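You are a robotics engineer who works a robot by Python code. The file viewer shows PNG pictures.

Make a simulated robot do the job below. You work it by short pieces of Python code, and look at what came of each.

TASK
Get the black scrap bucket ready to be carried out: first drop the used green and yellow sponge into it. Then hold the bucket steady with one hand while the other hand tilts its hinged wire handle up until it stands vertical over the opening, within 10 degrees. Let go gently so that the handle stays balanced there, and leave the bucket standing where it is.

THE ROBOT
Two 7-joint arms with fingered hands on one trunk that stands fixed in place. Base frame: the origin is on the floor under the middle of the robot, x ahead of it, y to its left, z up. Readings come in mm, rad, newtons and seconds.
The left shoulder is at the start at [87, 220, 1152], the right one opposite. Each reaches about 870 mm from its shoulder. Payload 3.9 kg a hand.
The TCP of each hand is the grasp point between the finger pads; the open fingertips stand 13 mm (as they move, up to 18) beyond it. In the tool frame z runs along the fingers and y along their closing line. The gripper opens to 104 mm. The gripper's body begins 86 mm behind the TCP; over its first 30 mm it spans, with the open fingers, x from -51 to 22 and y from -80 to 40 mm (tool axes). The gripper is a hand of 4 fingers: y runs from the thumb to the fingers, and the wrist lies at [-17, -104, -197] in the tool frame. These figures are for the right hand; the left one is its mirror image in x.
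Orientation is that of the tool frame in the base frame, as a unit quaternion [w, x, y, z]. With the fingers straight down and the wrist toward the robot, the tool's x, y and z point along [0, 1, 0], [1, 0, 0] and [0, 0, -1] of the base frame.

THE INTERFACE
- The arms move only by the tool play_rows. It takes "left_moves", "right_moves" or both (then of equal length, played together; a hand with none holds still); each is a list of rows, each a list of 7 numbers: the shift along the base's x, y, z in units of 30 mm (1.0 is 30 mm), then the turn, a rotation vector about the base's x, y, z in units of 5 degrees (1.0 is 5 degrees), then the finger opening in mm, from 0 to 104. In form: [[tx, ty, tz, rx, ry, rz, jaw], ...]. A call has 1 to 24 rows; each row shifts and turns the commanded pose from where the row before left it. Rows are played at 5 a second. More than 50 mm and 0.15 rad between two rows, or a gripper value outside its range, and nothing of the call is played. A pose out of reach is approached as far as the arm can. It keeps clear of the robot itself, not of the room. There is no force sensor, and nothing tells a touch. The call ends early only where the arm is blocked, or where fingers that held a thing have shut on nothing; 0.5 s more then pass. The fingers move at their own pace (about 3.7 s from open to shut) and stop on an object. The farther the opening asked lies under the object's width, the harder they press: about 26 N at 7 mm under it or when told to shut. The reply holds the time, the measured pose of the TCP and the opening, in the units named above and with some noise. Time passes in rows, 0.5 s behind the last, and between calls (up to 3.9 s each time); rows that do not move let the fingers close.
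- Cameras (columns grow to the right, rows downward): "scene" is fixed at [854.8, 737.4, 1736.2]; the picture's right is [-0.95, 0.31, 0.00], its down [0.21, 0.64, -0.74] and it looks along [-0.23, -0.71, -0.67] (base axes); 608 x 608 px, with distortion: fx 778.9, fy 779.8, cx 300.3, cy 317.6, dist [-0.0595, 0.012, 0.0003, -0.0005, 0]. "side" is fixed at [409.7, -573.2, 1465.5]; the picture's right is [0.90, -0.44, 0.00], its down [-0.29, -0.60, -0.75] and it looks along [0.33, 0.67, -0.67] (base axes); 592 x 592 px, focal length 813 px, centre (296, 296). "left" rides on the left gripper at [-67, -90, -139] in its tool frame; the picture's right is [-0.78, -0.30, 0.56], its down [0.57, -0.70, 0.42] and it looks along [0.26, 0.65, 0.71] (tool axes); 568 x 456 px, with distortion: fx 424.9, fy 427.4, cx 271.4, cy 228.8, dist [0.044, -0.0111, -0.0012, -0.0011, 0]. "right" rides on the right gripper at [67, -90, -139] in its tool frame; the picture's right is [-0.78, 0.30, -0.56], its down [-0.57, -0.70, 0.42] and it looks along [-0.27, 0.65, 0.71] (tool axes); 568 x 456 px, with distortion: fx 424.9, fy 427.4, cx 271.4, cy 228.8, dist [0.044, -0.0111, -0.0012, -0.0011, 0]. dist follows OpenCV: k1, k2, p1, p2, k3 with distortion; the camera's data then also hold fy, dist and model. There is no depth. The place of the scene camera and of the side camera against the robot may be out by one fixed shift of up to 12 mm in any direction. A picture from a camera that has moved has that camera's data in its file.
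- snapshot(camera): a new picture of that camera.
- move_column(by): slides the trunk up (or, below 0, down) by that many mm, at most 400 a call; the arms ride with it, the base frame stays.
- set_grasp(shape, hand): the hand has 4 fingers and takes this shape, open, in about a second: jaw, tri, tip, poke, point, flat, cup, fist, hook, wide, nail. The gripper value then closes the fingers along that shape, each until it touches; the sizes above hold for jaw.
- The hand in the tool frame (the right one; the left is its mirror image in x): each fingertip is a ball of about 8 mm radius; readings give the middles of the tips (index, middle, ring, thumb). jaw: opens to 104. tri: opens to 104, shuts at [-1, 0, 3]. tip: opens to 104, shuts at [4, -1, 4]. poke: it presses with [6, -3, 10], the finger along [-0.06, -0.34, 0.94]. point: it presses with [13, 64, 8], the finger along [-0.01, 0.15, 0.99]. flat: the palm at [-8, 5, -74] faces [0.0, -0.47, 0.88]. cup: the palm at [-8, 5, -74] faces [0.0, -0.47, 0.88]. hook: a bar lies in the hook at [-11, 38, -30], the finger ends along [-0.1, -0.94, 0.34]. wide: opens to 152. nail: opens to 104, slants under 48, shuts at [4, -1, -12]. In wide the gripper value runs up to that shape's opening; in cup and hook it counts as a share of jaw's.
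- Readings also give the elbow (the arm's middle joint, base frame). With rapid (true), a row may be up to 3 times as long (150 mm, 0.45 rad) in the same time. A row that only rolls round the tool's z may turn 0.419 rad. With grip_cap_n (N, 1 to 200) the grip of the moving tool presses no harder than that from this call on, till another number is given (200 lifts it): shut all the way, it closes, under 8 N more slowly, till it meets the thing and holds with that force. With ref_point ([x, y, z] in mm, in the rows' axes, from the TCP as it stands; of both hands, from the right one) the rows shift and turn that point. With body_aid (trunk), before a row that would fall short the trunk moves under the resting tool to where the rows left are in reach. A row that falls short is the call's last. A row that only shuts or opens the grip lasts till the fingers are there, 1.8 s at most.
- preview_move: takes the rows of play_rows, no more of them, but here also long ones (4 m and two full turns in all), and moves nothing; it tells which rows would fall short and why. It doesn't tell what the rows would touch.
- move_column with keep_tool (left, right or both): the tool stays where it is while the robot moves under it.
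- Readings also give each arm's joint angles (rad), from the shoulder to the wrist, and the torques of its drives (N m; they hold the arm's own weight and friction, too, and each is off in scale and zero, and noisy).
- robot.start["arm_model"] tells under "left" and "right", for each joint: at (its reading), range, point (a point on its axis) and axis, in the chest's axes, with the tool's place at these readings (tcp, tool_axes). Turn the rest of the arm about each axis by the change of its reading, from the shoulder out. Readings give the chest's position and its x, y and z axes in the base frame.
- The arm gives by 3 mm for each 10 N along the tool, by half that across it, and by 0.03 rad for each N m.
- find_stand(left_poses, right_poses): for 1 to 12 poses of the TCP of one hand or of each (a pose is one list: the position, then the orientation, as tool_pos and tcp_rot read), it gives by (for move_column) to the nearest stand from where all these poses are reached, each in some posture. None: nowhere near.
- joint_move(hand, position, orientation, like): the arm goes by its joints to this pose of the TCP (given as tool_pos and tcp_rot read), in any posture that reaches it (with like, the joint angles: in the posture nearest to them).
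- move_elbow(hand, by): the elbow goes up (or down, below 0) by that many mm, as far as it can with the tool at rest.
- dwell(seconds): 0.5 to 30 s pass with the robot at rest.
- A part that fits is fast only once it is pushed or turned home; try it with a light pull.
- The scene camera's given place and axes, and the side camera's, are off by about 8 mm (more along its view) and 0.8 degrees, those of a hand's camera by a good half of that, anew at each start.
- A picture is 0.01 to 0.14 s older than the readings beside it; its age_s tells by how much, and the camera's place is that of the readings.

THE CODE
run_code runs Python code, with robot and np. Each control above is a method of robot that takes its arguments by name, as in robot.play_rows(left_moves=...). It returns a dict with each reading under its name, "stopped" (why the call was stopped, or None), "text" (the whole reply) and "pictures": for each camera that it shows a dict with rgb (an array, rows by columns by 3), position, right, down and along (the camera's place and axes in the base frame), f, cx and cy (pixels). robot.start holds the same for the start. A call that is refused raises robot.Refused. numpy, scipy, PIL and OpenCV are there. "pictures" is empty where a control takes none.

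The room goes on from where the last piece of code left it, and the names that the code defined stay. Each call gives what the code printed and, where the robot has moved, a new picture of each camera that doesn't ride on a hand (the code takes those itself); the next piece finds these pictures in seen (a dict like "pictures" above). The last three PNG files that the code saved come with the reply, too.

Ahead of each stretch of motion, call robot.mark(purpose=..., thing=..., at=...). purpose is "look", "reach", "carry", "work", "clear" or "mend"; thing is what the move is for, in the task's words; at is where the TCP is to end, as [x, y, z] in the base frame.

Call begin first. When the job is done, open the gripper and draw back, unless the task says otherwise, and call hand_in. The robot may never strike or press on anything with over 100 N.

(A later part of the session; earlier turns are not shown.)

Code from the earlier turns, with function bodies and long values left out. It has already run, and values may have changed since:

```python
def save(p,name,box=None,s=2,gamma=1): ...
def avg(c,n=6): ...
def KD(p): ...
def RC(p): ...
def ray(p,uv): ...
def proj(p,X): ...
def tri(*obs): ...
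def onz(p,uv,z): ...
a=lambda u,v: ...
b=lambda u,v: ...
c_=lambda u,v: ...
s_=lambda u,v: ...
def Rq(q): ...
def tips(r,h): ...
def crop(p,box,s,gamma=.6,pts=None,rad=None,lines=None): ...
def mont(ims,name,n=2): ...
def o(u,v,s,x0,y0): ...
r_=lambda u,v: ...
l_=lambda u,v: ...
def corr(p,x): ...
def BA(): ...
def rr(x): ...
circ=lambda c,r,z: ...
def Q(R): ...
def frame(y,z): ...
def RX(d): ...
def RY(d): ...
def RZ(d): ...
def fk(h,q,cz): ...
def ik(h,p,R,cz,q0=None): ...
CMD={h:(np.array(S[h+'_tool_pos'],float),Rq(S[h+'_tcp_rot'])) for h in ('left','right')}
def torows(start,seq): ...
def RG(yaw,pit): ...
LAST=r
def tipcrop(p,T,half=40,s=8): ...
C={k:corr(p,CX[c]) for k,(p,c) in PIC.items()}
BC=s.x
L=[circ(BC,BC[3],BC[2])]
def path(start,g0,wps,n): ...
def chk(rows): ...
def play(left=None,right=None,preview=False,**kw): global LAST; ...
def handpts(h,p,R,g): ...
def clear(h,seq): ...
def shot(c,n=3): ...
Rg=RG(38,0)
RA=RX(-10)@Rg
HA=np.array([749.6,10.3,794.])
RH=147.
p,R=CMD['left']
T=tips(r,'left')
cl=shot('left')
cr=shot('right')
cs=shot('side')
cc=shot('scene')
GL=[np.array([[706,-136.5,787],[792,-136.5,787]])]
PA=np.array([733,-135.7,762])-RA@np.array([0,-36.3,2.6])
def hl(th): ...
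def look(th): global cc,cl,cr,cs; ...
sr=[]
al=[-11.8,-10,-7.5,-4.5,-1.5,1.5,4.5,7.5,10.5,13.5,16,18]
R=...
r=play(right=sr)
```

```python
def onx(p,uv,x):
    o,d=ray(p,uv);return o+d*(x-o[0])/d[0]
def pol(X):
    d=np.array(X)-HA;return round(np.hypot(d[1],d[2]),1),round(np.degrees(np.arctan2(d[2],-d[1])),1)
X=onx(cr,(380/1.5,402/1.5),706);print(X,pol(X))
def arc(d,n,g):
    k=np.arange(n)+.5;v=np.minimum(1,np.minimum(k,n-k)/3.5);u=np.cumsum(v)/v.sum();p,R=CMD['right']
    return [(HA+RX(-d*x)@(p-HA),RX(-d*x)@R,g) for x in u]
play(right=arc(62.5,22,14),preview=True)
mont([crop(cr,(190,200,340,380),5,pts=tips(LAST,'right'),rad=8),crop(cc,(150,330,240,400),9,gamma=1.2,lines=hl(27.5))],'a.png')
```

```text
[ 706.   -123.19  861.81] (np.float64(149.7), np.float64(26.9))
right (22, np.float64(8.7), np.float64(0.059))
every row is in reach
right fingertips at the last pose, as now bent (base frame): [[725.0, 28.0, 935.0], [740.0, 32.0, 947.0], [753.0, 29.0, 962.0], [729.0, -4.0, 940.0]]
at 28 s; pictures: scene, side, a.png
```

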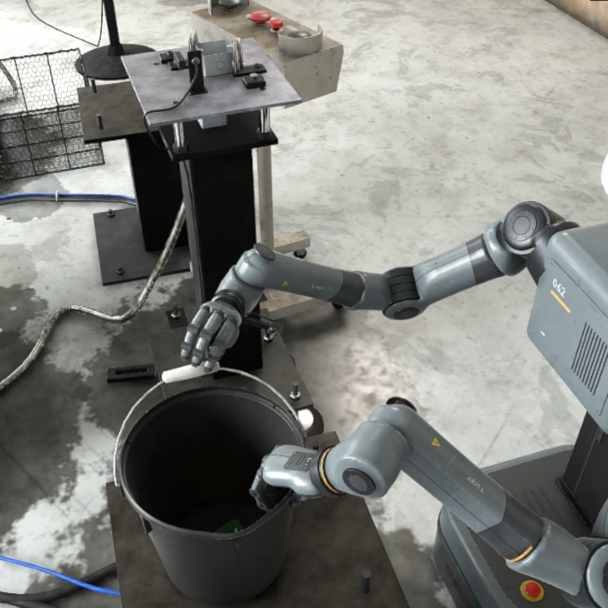

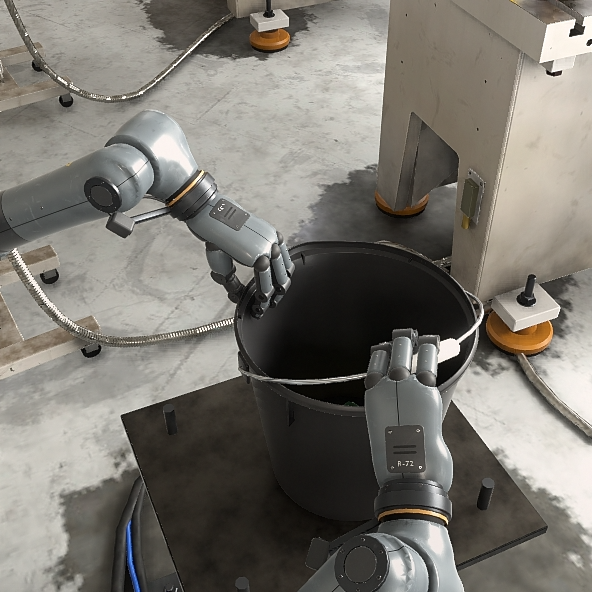

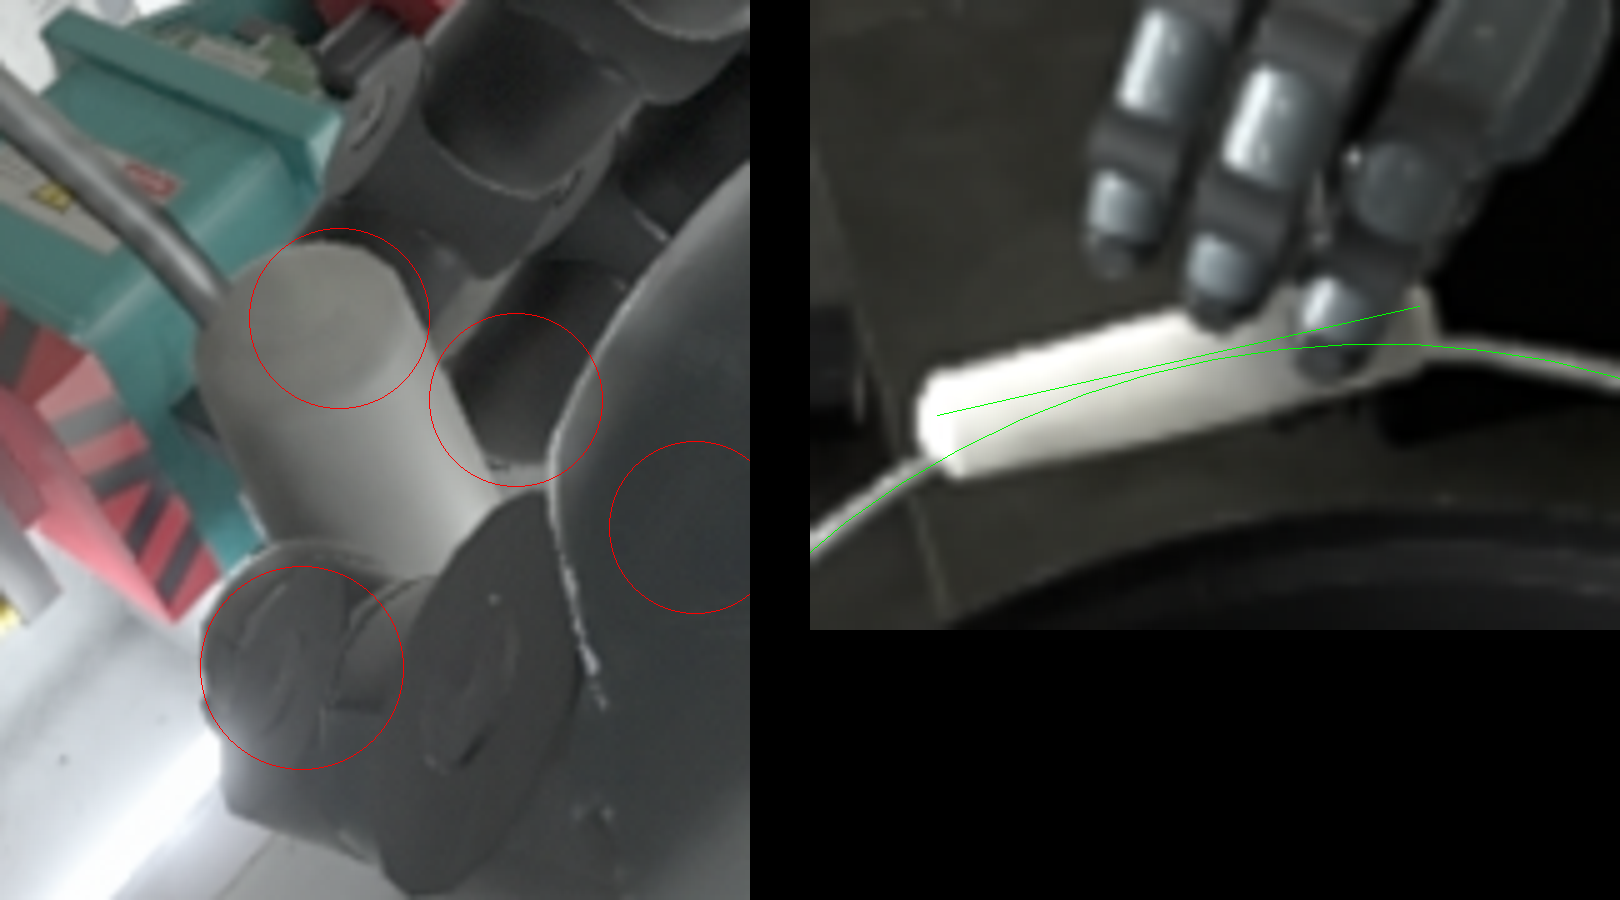

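```python
sr=arc(62.5,22,27)
robot.mark(purpose='work',thing='tilt the hinged wire handle up to vertical',at=[float(v) for v in sr[-1][0]])
r=play(right=sr);look(90)
```

```text
right (22, np.float64(8.7), np.float64(0.059))
stopped None t 33.0 chest [-0.4, -0.6, 904.1]
left pos [661.6, 103.9, 787.8] err [ 0.18 -0.22  0.8 ] [ 0.35  0.05 -0.45] grip 1.6 
 tips [[-7.2, 5.8, 3.2], [11.0, 7.2, 3.7], [30.1, 9.4, 0.8], [-0.3, -9.2, 3.1]] 
 q [0.915, 0.73, -0.45, 1.7, 1.169, -1.323, -0.017] tau [18.84, 8.24, 10.36, 5.27, -0.87, 0.49, 0.2] elbow [316.6, 368.1, 805.0]
right pos [729.0, 10.8, 942.8] err [-0.28  2.18  0.62] [-0.15 -0.18  0.2 ] grip 25.3 
 tips [[9.2, 21.4, 3.4], [-11.4, 22.0, 4.0], [-31.2, 20.6, -0.3], [-2.1, -21.8, 3.3]] 
 q [1.454, 0.602, -0.686, 1.312, 1.37, -1.183, -0.86] tau [19.97, 6.28, 7.01, 2.73, -0.79, 0.9, 0.22] elbow [372.4, -285.4, 928.4]
right tips [[723.79  32.51 935.33]
 [740.35  32.66 947.6 ]
 [753.27  30.67 963.15]
 [732.77 -10.91 940.61]] 
radius [143.06 155.22 170.37 148.14] angle [98.93 98.28 96.87 81.77]
at 33 s; pictures: scene, side, a.png
```

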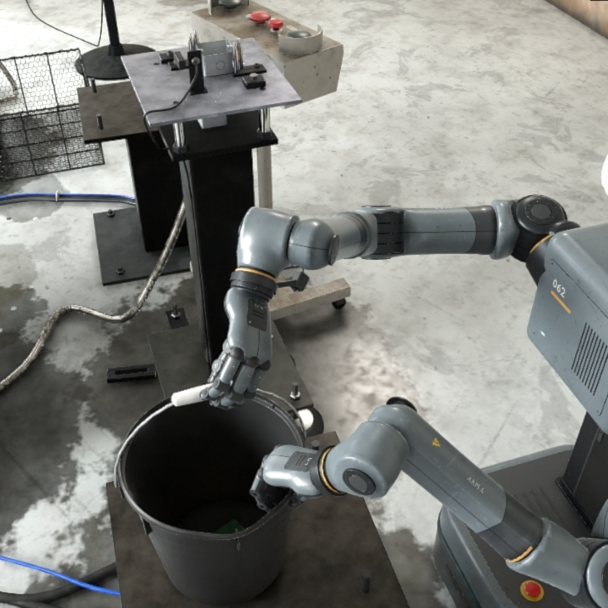

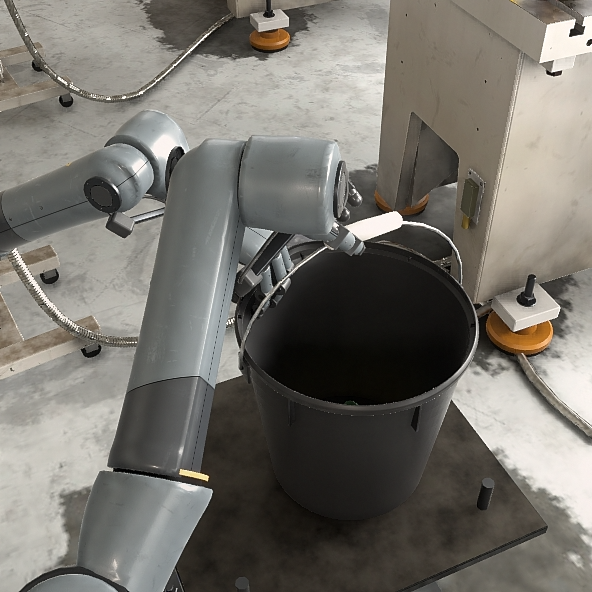

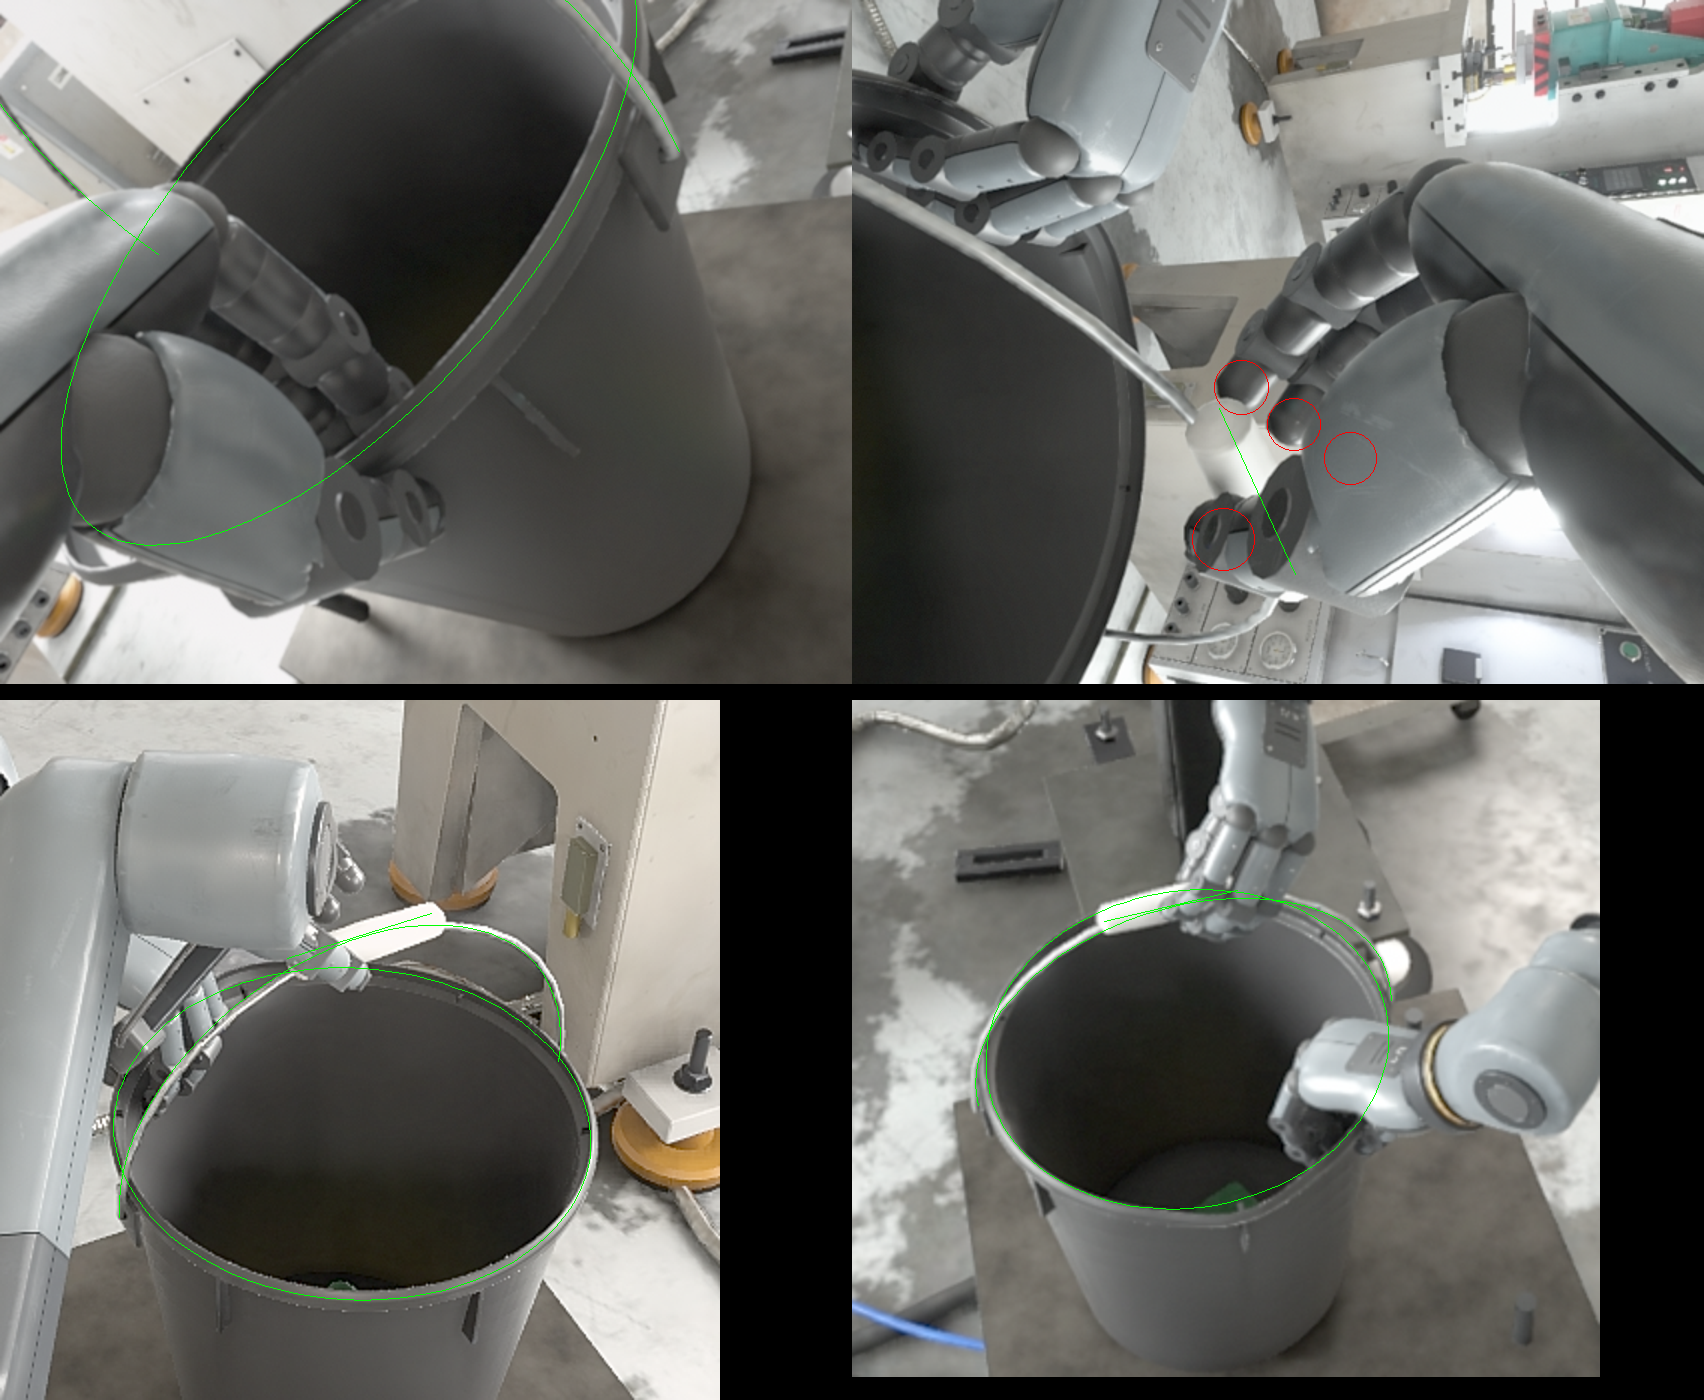

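```python
H=hl(90)
mont([crop(cc,(155,375,215,425),12,gamma=1.2,lines=H),crop(cs,(360,195,420,245),12,gamma=1.2,lines=H),crop(cc,(95,460,155,510),12,lines=H),crop(C['scene'],(95,460,155,510),12,lines=H),crop(cr,(200,245,290,320),8,gamma=1.2,lines=H[1:]),crop(cl,(400,65,490,140),8,lines=H)],'a.png')
```

```text
at 33 s; pictures: a.png
```

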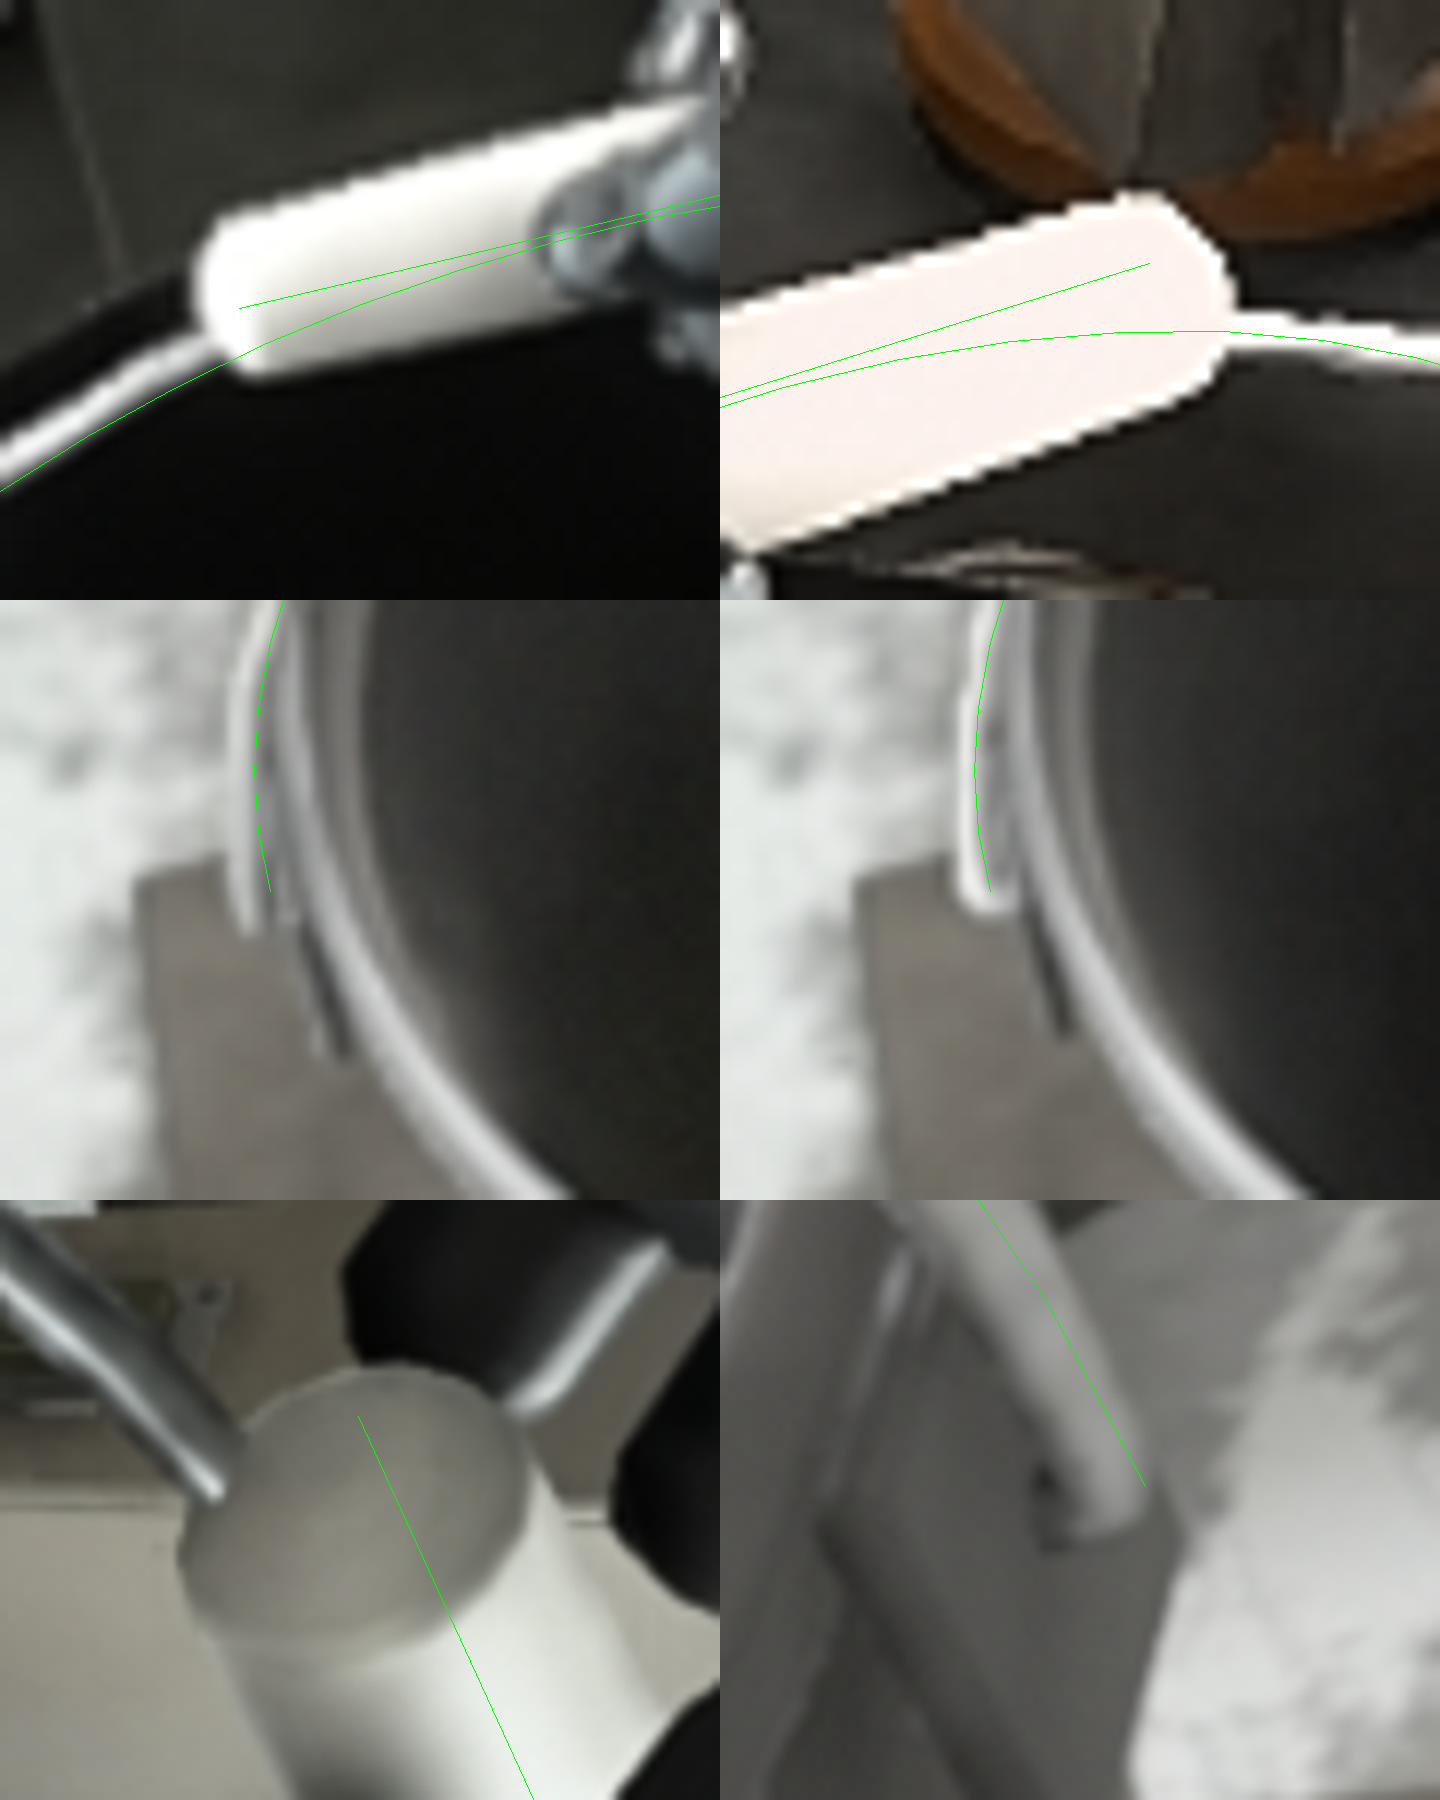

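```python
X,e=tri((cc,o(235,297,12,155,375)),(cs,o(450,287,12,360,195)));print(X,e,pol(X))
for x in (704,706,708):
    X=onx(cr,o(355,313,8,200,245),x);print(X,pol(X))
print(onz(cc,o(250,320,12,95,460),794),onz(C['scene'],o(260,300,12,95,460),794),onz(cl,o(392,305,8,400,65),794))
```

```text
[792.86   7.44 940.2 ] [0.21 0.21] (np.float64(146.2), np.float64(88.9))
[704.     2.62 944.2 ] (np.float64(150.4), np.float64(87.1))
[706.     4.17 943.03] (np.float64(149.2), np.float64(87.6))
[708.     5.71 941.86] (np.float64(147.9), np.float64(88.2))
[898.63  13.85 794.  ] [897.01  11.22 794.  ] [604.99  11.07 794.  ]
at 33 s; pictures: none, as the robot has not moved
```

```python
sr=arc(2.0,3,27)
robot.mark(purpose='work',thing='tilt the hinged wire handle up to vertical',at=[float(v) for v in sr[-1][0]])
r=play(right=sr);print(tips(r,'right'))
p,R=CMD['right']
robot.mark(purpose='clear',thing='hinged wire handle',at=[float(v) for v in p])
r=play(right=[(p,R,g) for g in (31,35,39,43,47,51)]);look(90)
```

```text
right (3, np.float64(3.1), np.float64(0.021))
stopped None t 34.1 chest [-0.3, -0.7, 904.1]
left pos [661.7, 103.8, 787.7] err [ 0.28 -0.32  0.7 ] [ 0.35  0.05 -0.45] grip 1.6 
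 tips [[-7.2, 5.8, 3.2], [11.0, 7.2, 3.7], [30.1, 9.4, 0.8], [-0.3, -9.2, 3.1]] 
 q [0.915, 0.73, -0.45, 1.7, 1.169, -1.323, -0.017] tau [18.23, 8.51, 10.55, 5.72, -0.96, 0.59, 0.24] elbow [316.6, 368.1, 805.0]
right pos [729.4, 14.1, 941.9] err [ 0.12  0.31 -0.25] [0.22 0.19 0.37] grip 25.4 
 tips [[9.2, 21.4, 3.4], [-11.4, 22.0, 4.0], [-31.2, 20.6, -0.3], [-2.1, -21.8, 3.3]] 
 q [1.478, 0.585, -0.703, 1.288, 1.36, -1.201, -0.862] tau [20.56, 5.07, 7.13, 3.01, -0.85, 0.99, 0.16] elbow [374.6, -278.0, 937.7]
[[724.08  35.57 933.84]
 [740.72  36.12 946.01]
 [753.73  34.61 961.52]
 [733.22  -7.66 940.31]]
right (6, np.float64(0.0), np.float64(0.0))
stopped None t 36.6 chest [-0.3, -0.7, 904.1]
left pos [661.7, 103.7, 787.7] err [ 0.28 -0.42  0.7 ] [ 0.35  0.05 -0.45] grip 1.7 
 tips [[-7.2, 5.8, 3.2], [11.4, 6.9, 2.6], [30.1, 9.4, 0.8], [-0.3, -9.2, 3.1]] 
 q [0.915, 0.73, -0.45, 1.7, 1.171, -1.323, -0.017] tau [18.32, 8.39, 10.51, 5.44, -0.99, 0.56, 0.19] elbow [316.6, 368.1, 805.0]
right pos [729.5, 14.0, 941.9] err [ 0.22  0.21 -0.25] [0.26 0.19 0.26] grip 49.6 
 tips [[10.0, 33.4, 3.9], [-11.3, 32.9, 3.5], [-31.3, 33.1, -0.7], [0.5, -34.9, 2.9]] 
 q [1.478, 0.585, -0.703, 1.288, 1.36, -1.201, -0.862] tau [20.27, 5.84, 6.89, 3.12, -0.91, 0.94, 0.18] elbow [377.8, -279.2, 937.1]
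right tips [[723.84  47.49 933.13]
 [740.42  46.89 946.5 ]
 [753.65  46.95 962.08]
 [731.04 -20.86 938.84]] 
radius [144.02 156.83 172.03 148.15] angle [104.97 103.49 102.3   77.86]
at 37 s; pictures: scene, side, a.png
```

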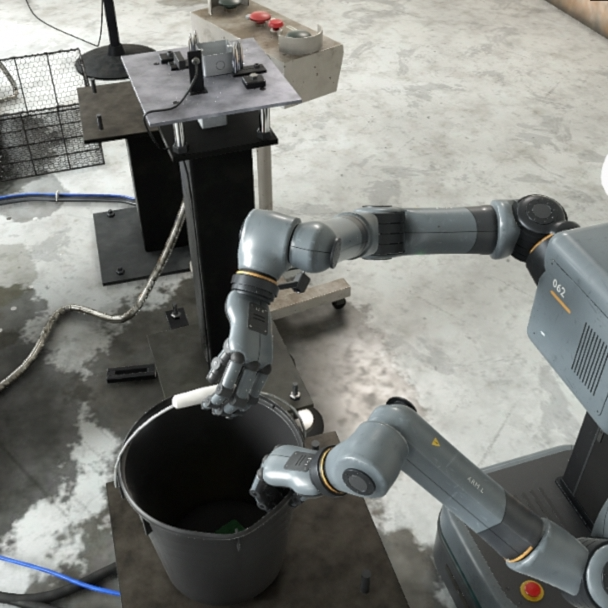

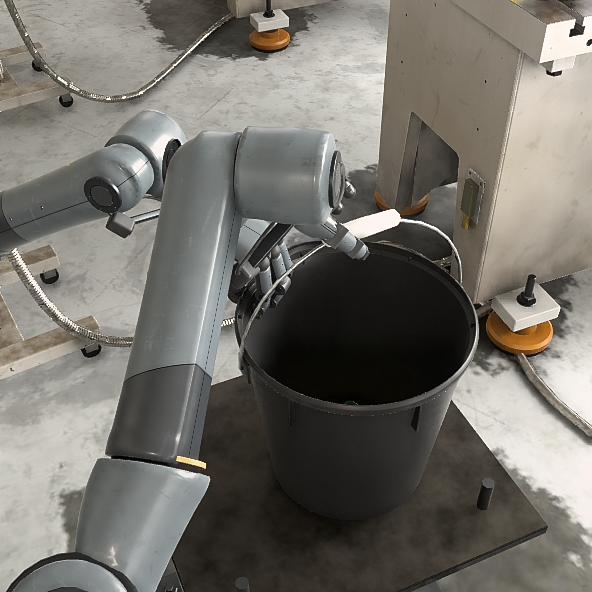

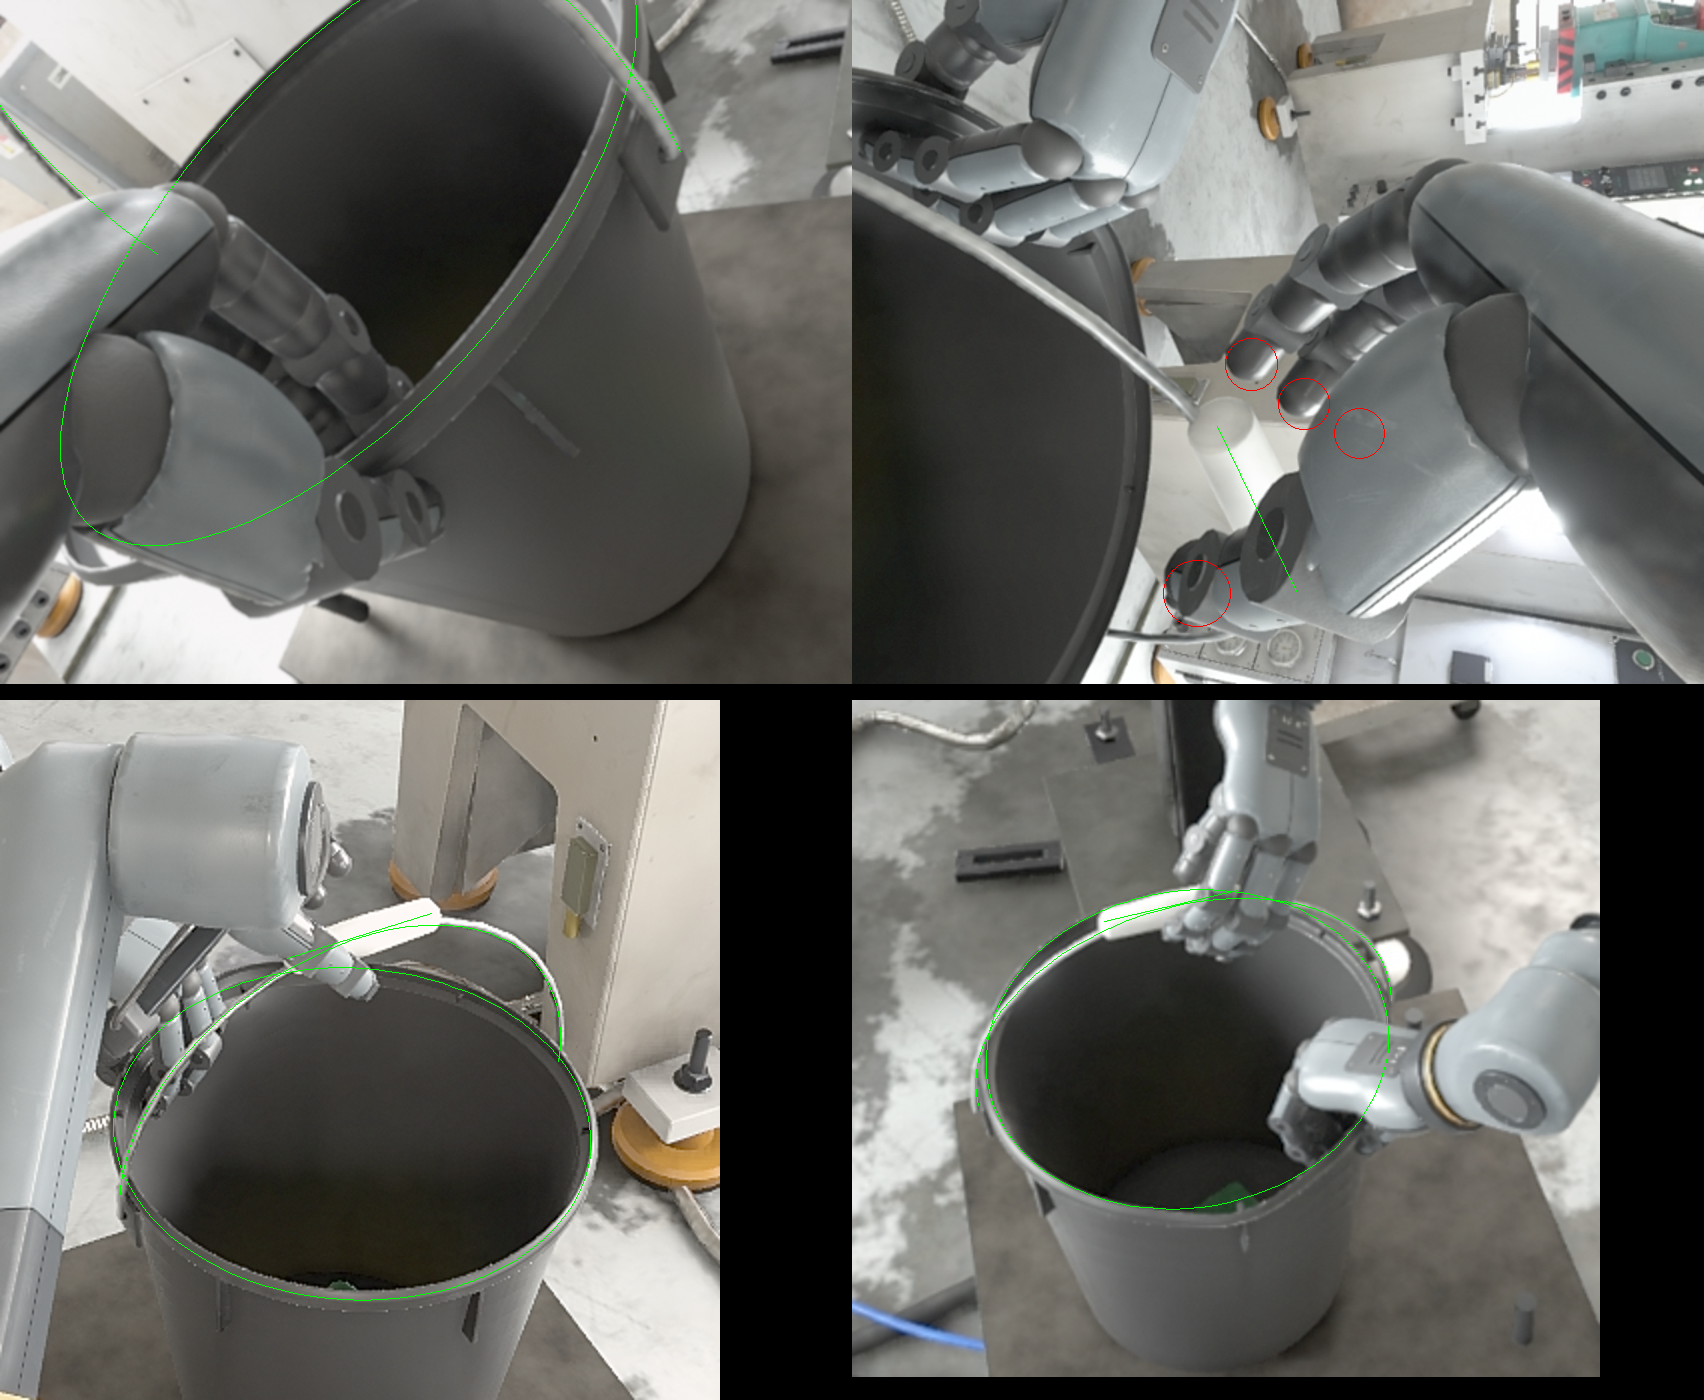

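```python
p,R=CMD['left']
robot.mark(purpose='clear',thing='black scrap bucket',at=[float(v) for v in p])
r=play(left=[(p,R,g) for g in (14,28,52)]);look(90)
pr,Rr=CMD['right']
sr=path(CMD['right'],51,[(.4,pr+[-35,-2,62],Rr,75),(1,[585,-170,1020],RZ(-15)@Rr,104)],16)
sl=path(CMD['left'],52,[(.4,p-R[:,2]*65,R,60),(1,[585,220,925],R,104)],16)
print(clear('left',sl));play(left=sl,right=sr,preview=True)
Hh=np.r_[hl(90)[0]]
for h,sq in (('left',sl),('right',sr)):
    print(h,[int((np.linalg.norm(handpts(h,*w)[0][:,None]-Hh[None],axis=2).min(1)-handpts(h,*w)[1]).min()-10) for w in sq])
print([int((np.linalg.norm(handpts('left',*u)[0][:,None]-handpts('right',*v)[0][None],axis=2)-handpts('left',*u)[1][:,None]-handpts('right',*v)[1][None]).min()) for u,v in zip(sl,sr)])
```

```text
left (3, np.float64(0.0), np.float64(0.0))
stopped None t 39.2 chest [-0.4, -0.7, 904.1]
left pos [661.7, 103.8, 788.1] err [ 0.28 -0.32  1.1 ] [ 0.3   0.17 -0.2 ] grip 50.6 
 tips [[-9.8, 32.5, 4.0], [11.8, 34.1, 3.5], [32.8, 33.9, 0.2], [-0.4, -35.1, 2.4]] 
 q [0.915, 0.73, -0.45, 1.7, 1.168, -1.323, -0.014] tau [17.54, 7.74, 9.83, 5.44, -0.77, 0.46, 0.19] elbow [316.6, 368.1, 805.0]
right pos [729.4, 14.0, 941.9] err [ 0.12  0.21 -0.25] [0.26 0.19 0.26] grip 50.2 
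 tips [[10.0, 33.4, 3.9], [-11.3, 32.9, 3.5], [-31.3, 33.1, -0.7], [0.5, -34.9, 2.9]] 
 q [1.478, 0.585, -0.703, 1.288, 1.36, -1.201, -0.862] tau [20.23, 5.75, 6.88, 3.39, -0.88, 0.87, 0.2] elbow [377.8, -279.2, 937.1]
right tips [[723.74  47.49 933.13]
 [740.32  46.89 946.5 ]
 [753.55  46.95 962.08]
 [730.94 -20.86 938.84]] 
radius [144.02 156.83 172.03 148.15] angle [104.97 103.49 102.3   77.86]
[7, 7, 13, 16, 23, 32, 42, 54, 60, 68, 76, 86, 98, 112, 122, 126]
left (16, np.float64(24.2), np.float64(0.0))
right (16, np.float64(37.1), np.float64(0.032))
every row is in reach
left fingertips at the last pose, as now bent (base frame): [[601.0, 188.0, 927.0], [617.0, 202.0, 927.0], [632.0, 216.0, 931.0], [562.0, 244.0, 918.0]]
right fingertips at the last pose, as now bent (base frame): [[588.0, -136.0, 1010.0], [604.0, -141.0, 1023.0], [618.0, -145.0, 1039.0], [578.0, -203.0, 1017.0]]
left [56, 55, 53, 47, 42, 39, 37, 41, 49, 62, 75, 90, 107, 126, 139, 143]
right [11, 15, 25, 37, 47, 55, 61, 63, 64, 65, 71, 83, 102, 127, 144, 150]
[70, 69, 67, 65, 62, 57, 50, 49, 58, 77, 100, 134, 177, 225, 256, 267]
at 39 s; pictures: scene, side, a.png
```

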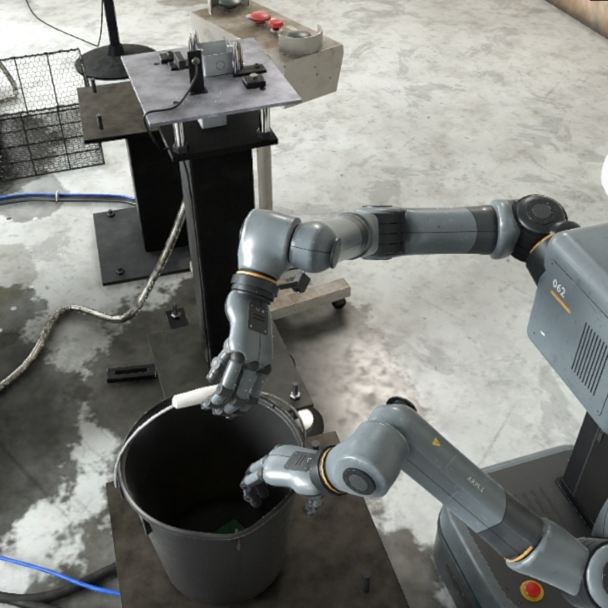

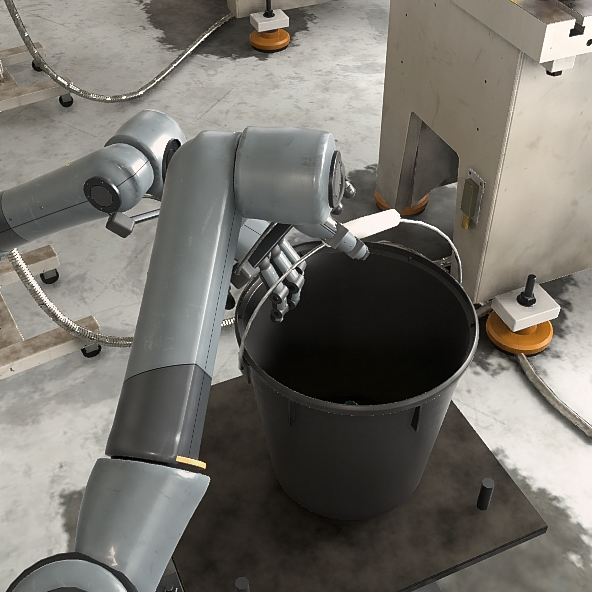

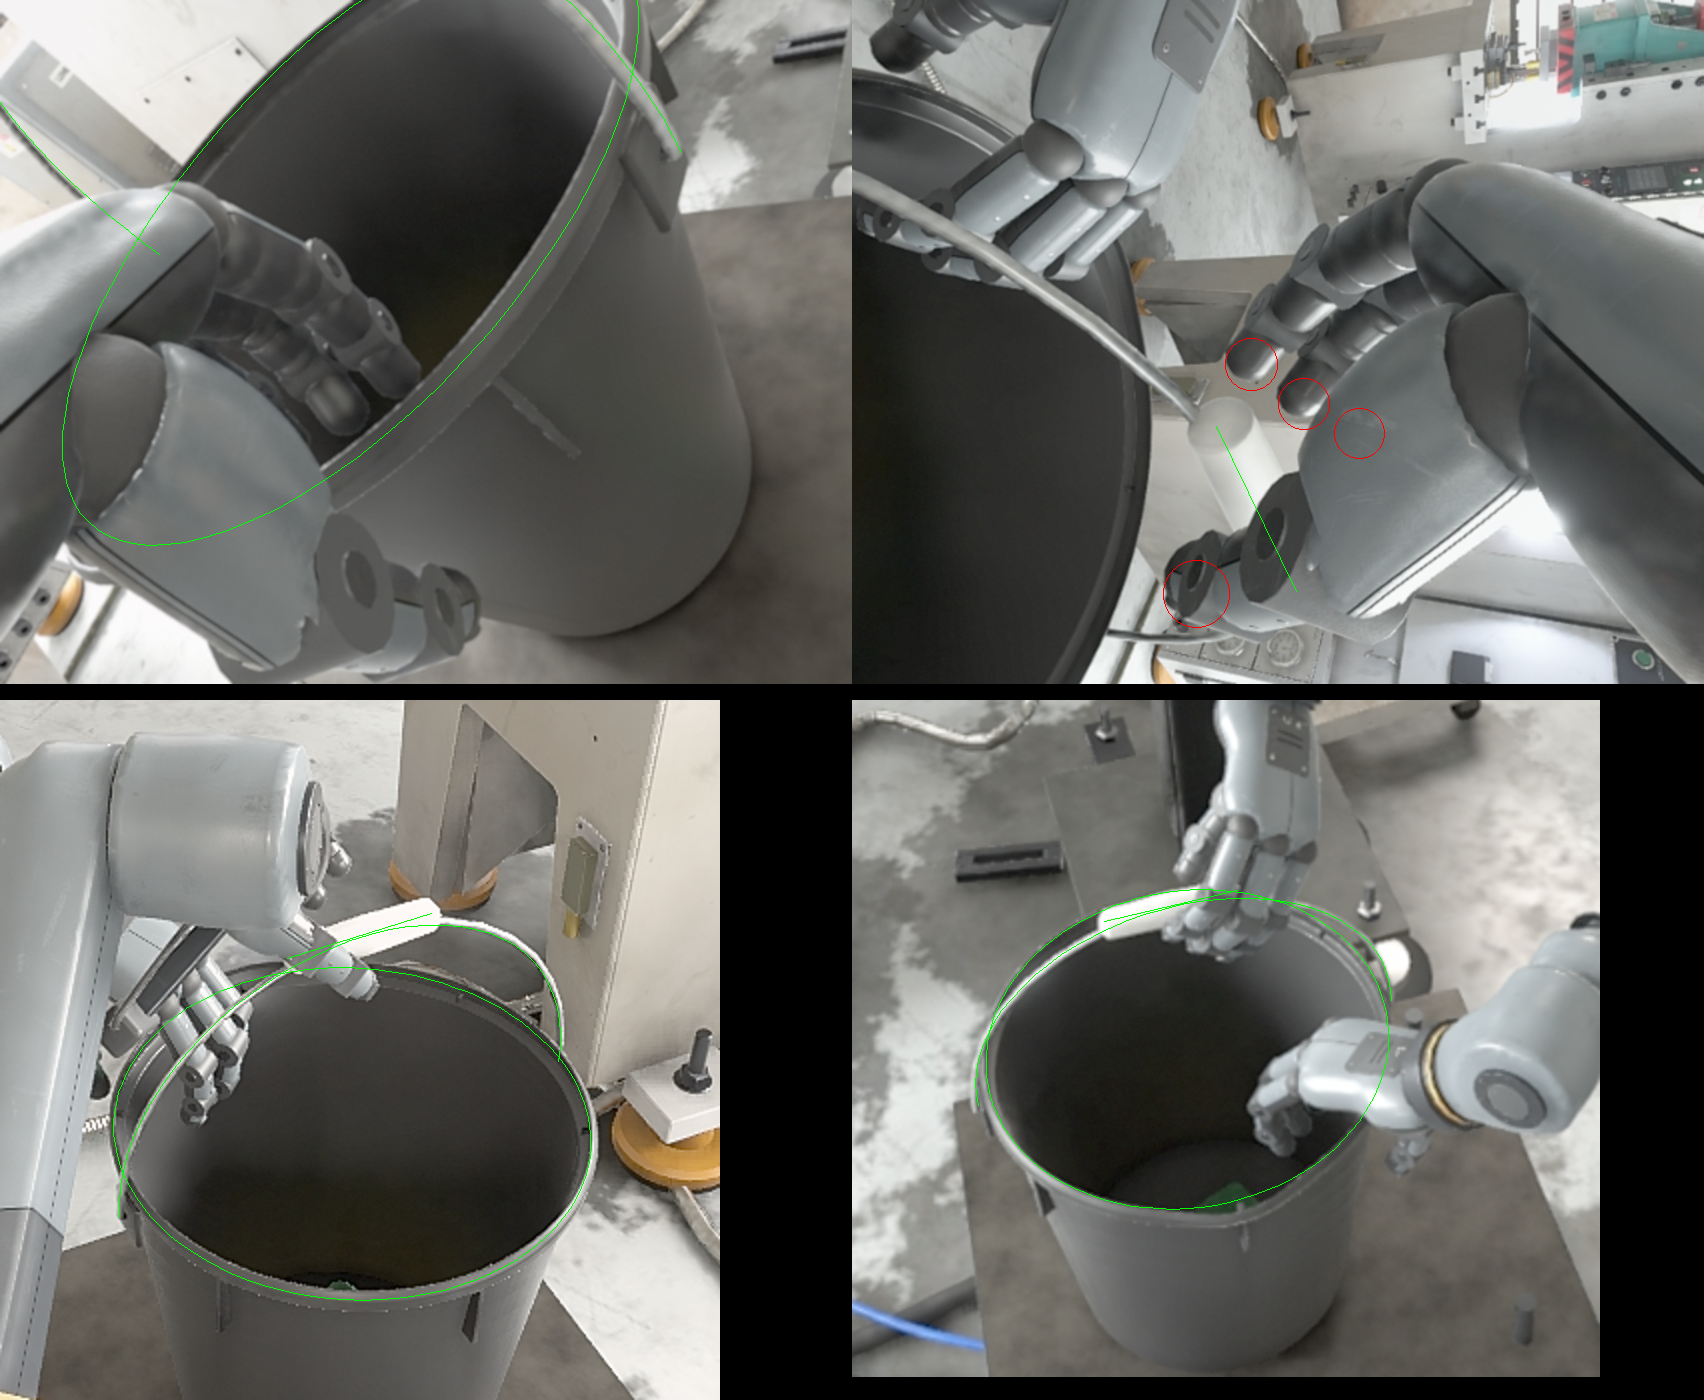

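```python
sr=path(CMD['right'],51,[(.4,pr+[-35,-2,62],Rr,75),(1,[565,-170,1010],RZ(-15)@Rr,104)],16)
robot.mark(purpose='clear',thing='black scrap bucket and its wire handle',at=[565,-170,1010])
r=play(left=sl,right=sr);look(90)
H=hl(90)
mont([crop(cc,(155,365,245,425),10,gamma=1.2,lines=H),crop(cs,(315,195,415,260),9,gamma=1.2,lines=H)],'b.png')
```

```text
left (16, np.float64(24.2), np.float64(0.0))
right (16, np.float64(38.8), np.float64(0.032))
stopped None t 42.9 chest [-0.5, -0.8, 904.1]
left pos [586.8, 217.5, 925.1] err [ 1.8 -2.5  0.1] [ 0.34  0.07 -0.19] grip 95.3 
 tips [[-11.6, 54.8, 4.0], [11.1, 59.8, 3.8], [35.3, 59.1, -0.8], [-0.6, -60.4, 1.0]] 
 q [0.916, 0.981, -0.094, 1.838, 1.482, -1.63, -0.021] tau [15.47, 10.0, 8.63, 2.57, -0.52, 0.39, 0.17] elbow [285.5, 425.2, 854.7]
right pos [563.5, -170.4, 1011.7] err [-1.5 -0.4  1.7] [-0.08 -0.44  0.21] grip 97.8 
 tips [[11.3, 58.5, 3.1], [-10.7, 58.8, 3.3], [-34.8, 58.6, -0.3], [0.4, -60.3, 1.0]] 
 q [1.148, 1.194, -0.29, 2.051, 1.515, -1.449, -0.454] tau [13.98, 5.99, 6.55, -0.63, -1.05, 0.75, 0.21] elbow [270.5, -446.4, 931.9]
right tips [[ 571.76 -111.99 1002.79]
 [ 588.58 -116.25 1016.32]
 [ 604.58 -120.85 1034.12]
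 [ 548.41 -228.77 1010.11]] 
radius [241.97 255.81 273.6  322.27] angle [59.64 60.35 61.36 42.11]
at 43 s; pictures: scene, side, a.png, b.png
```

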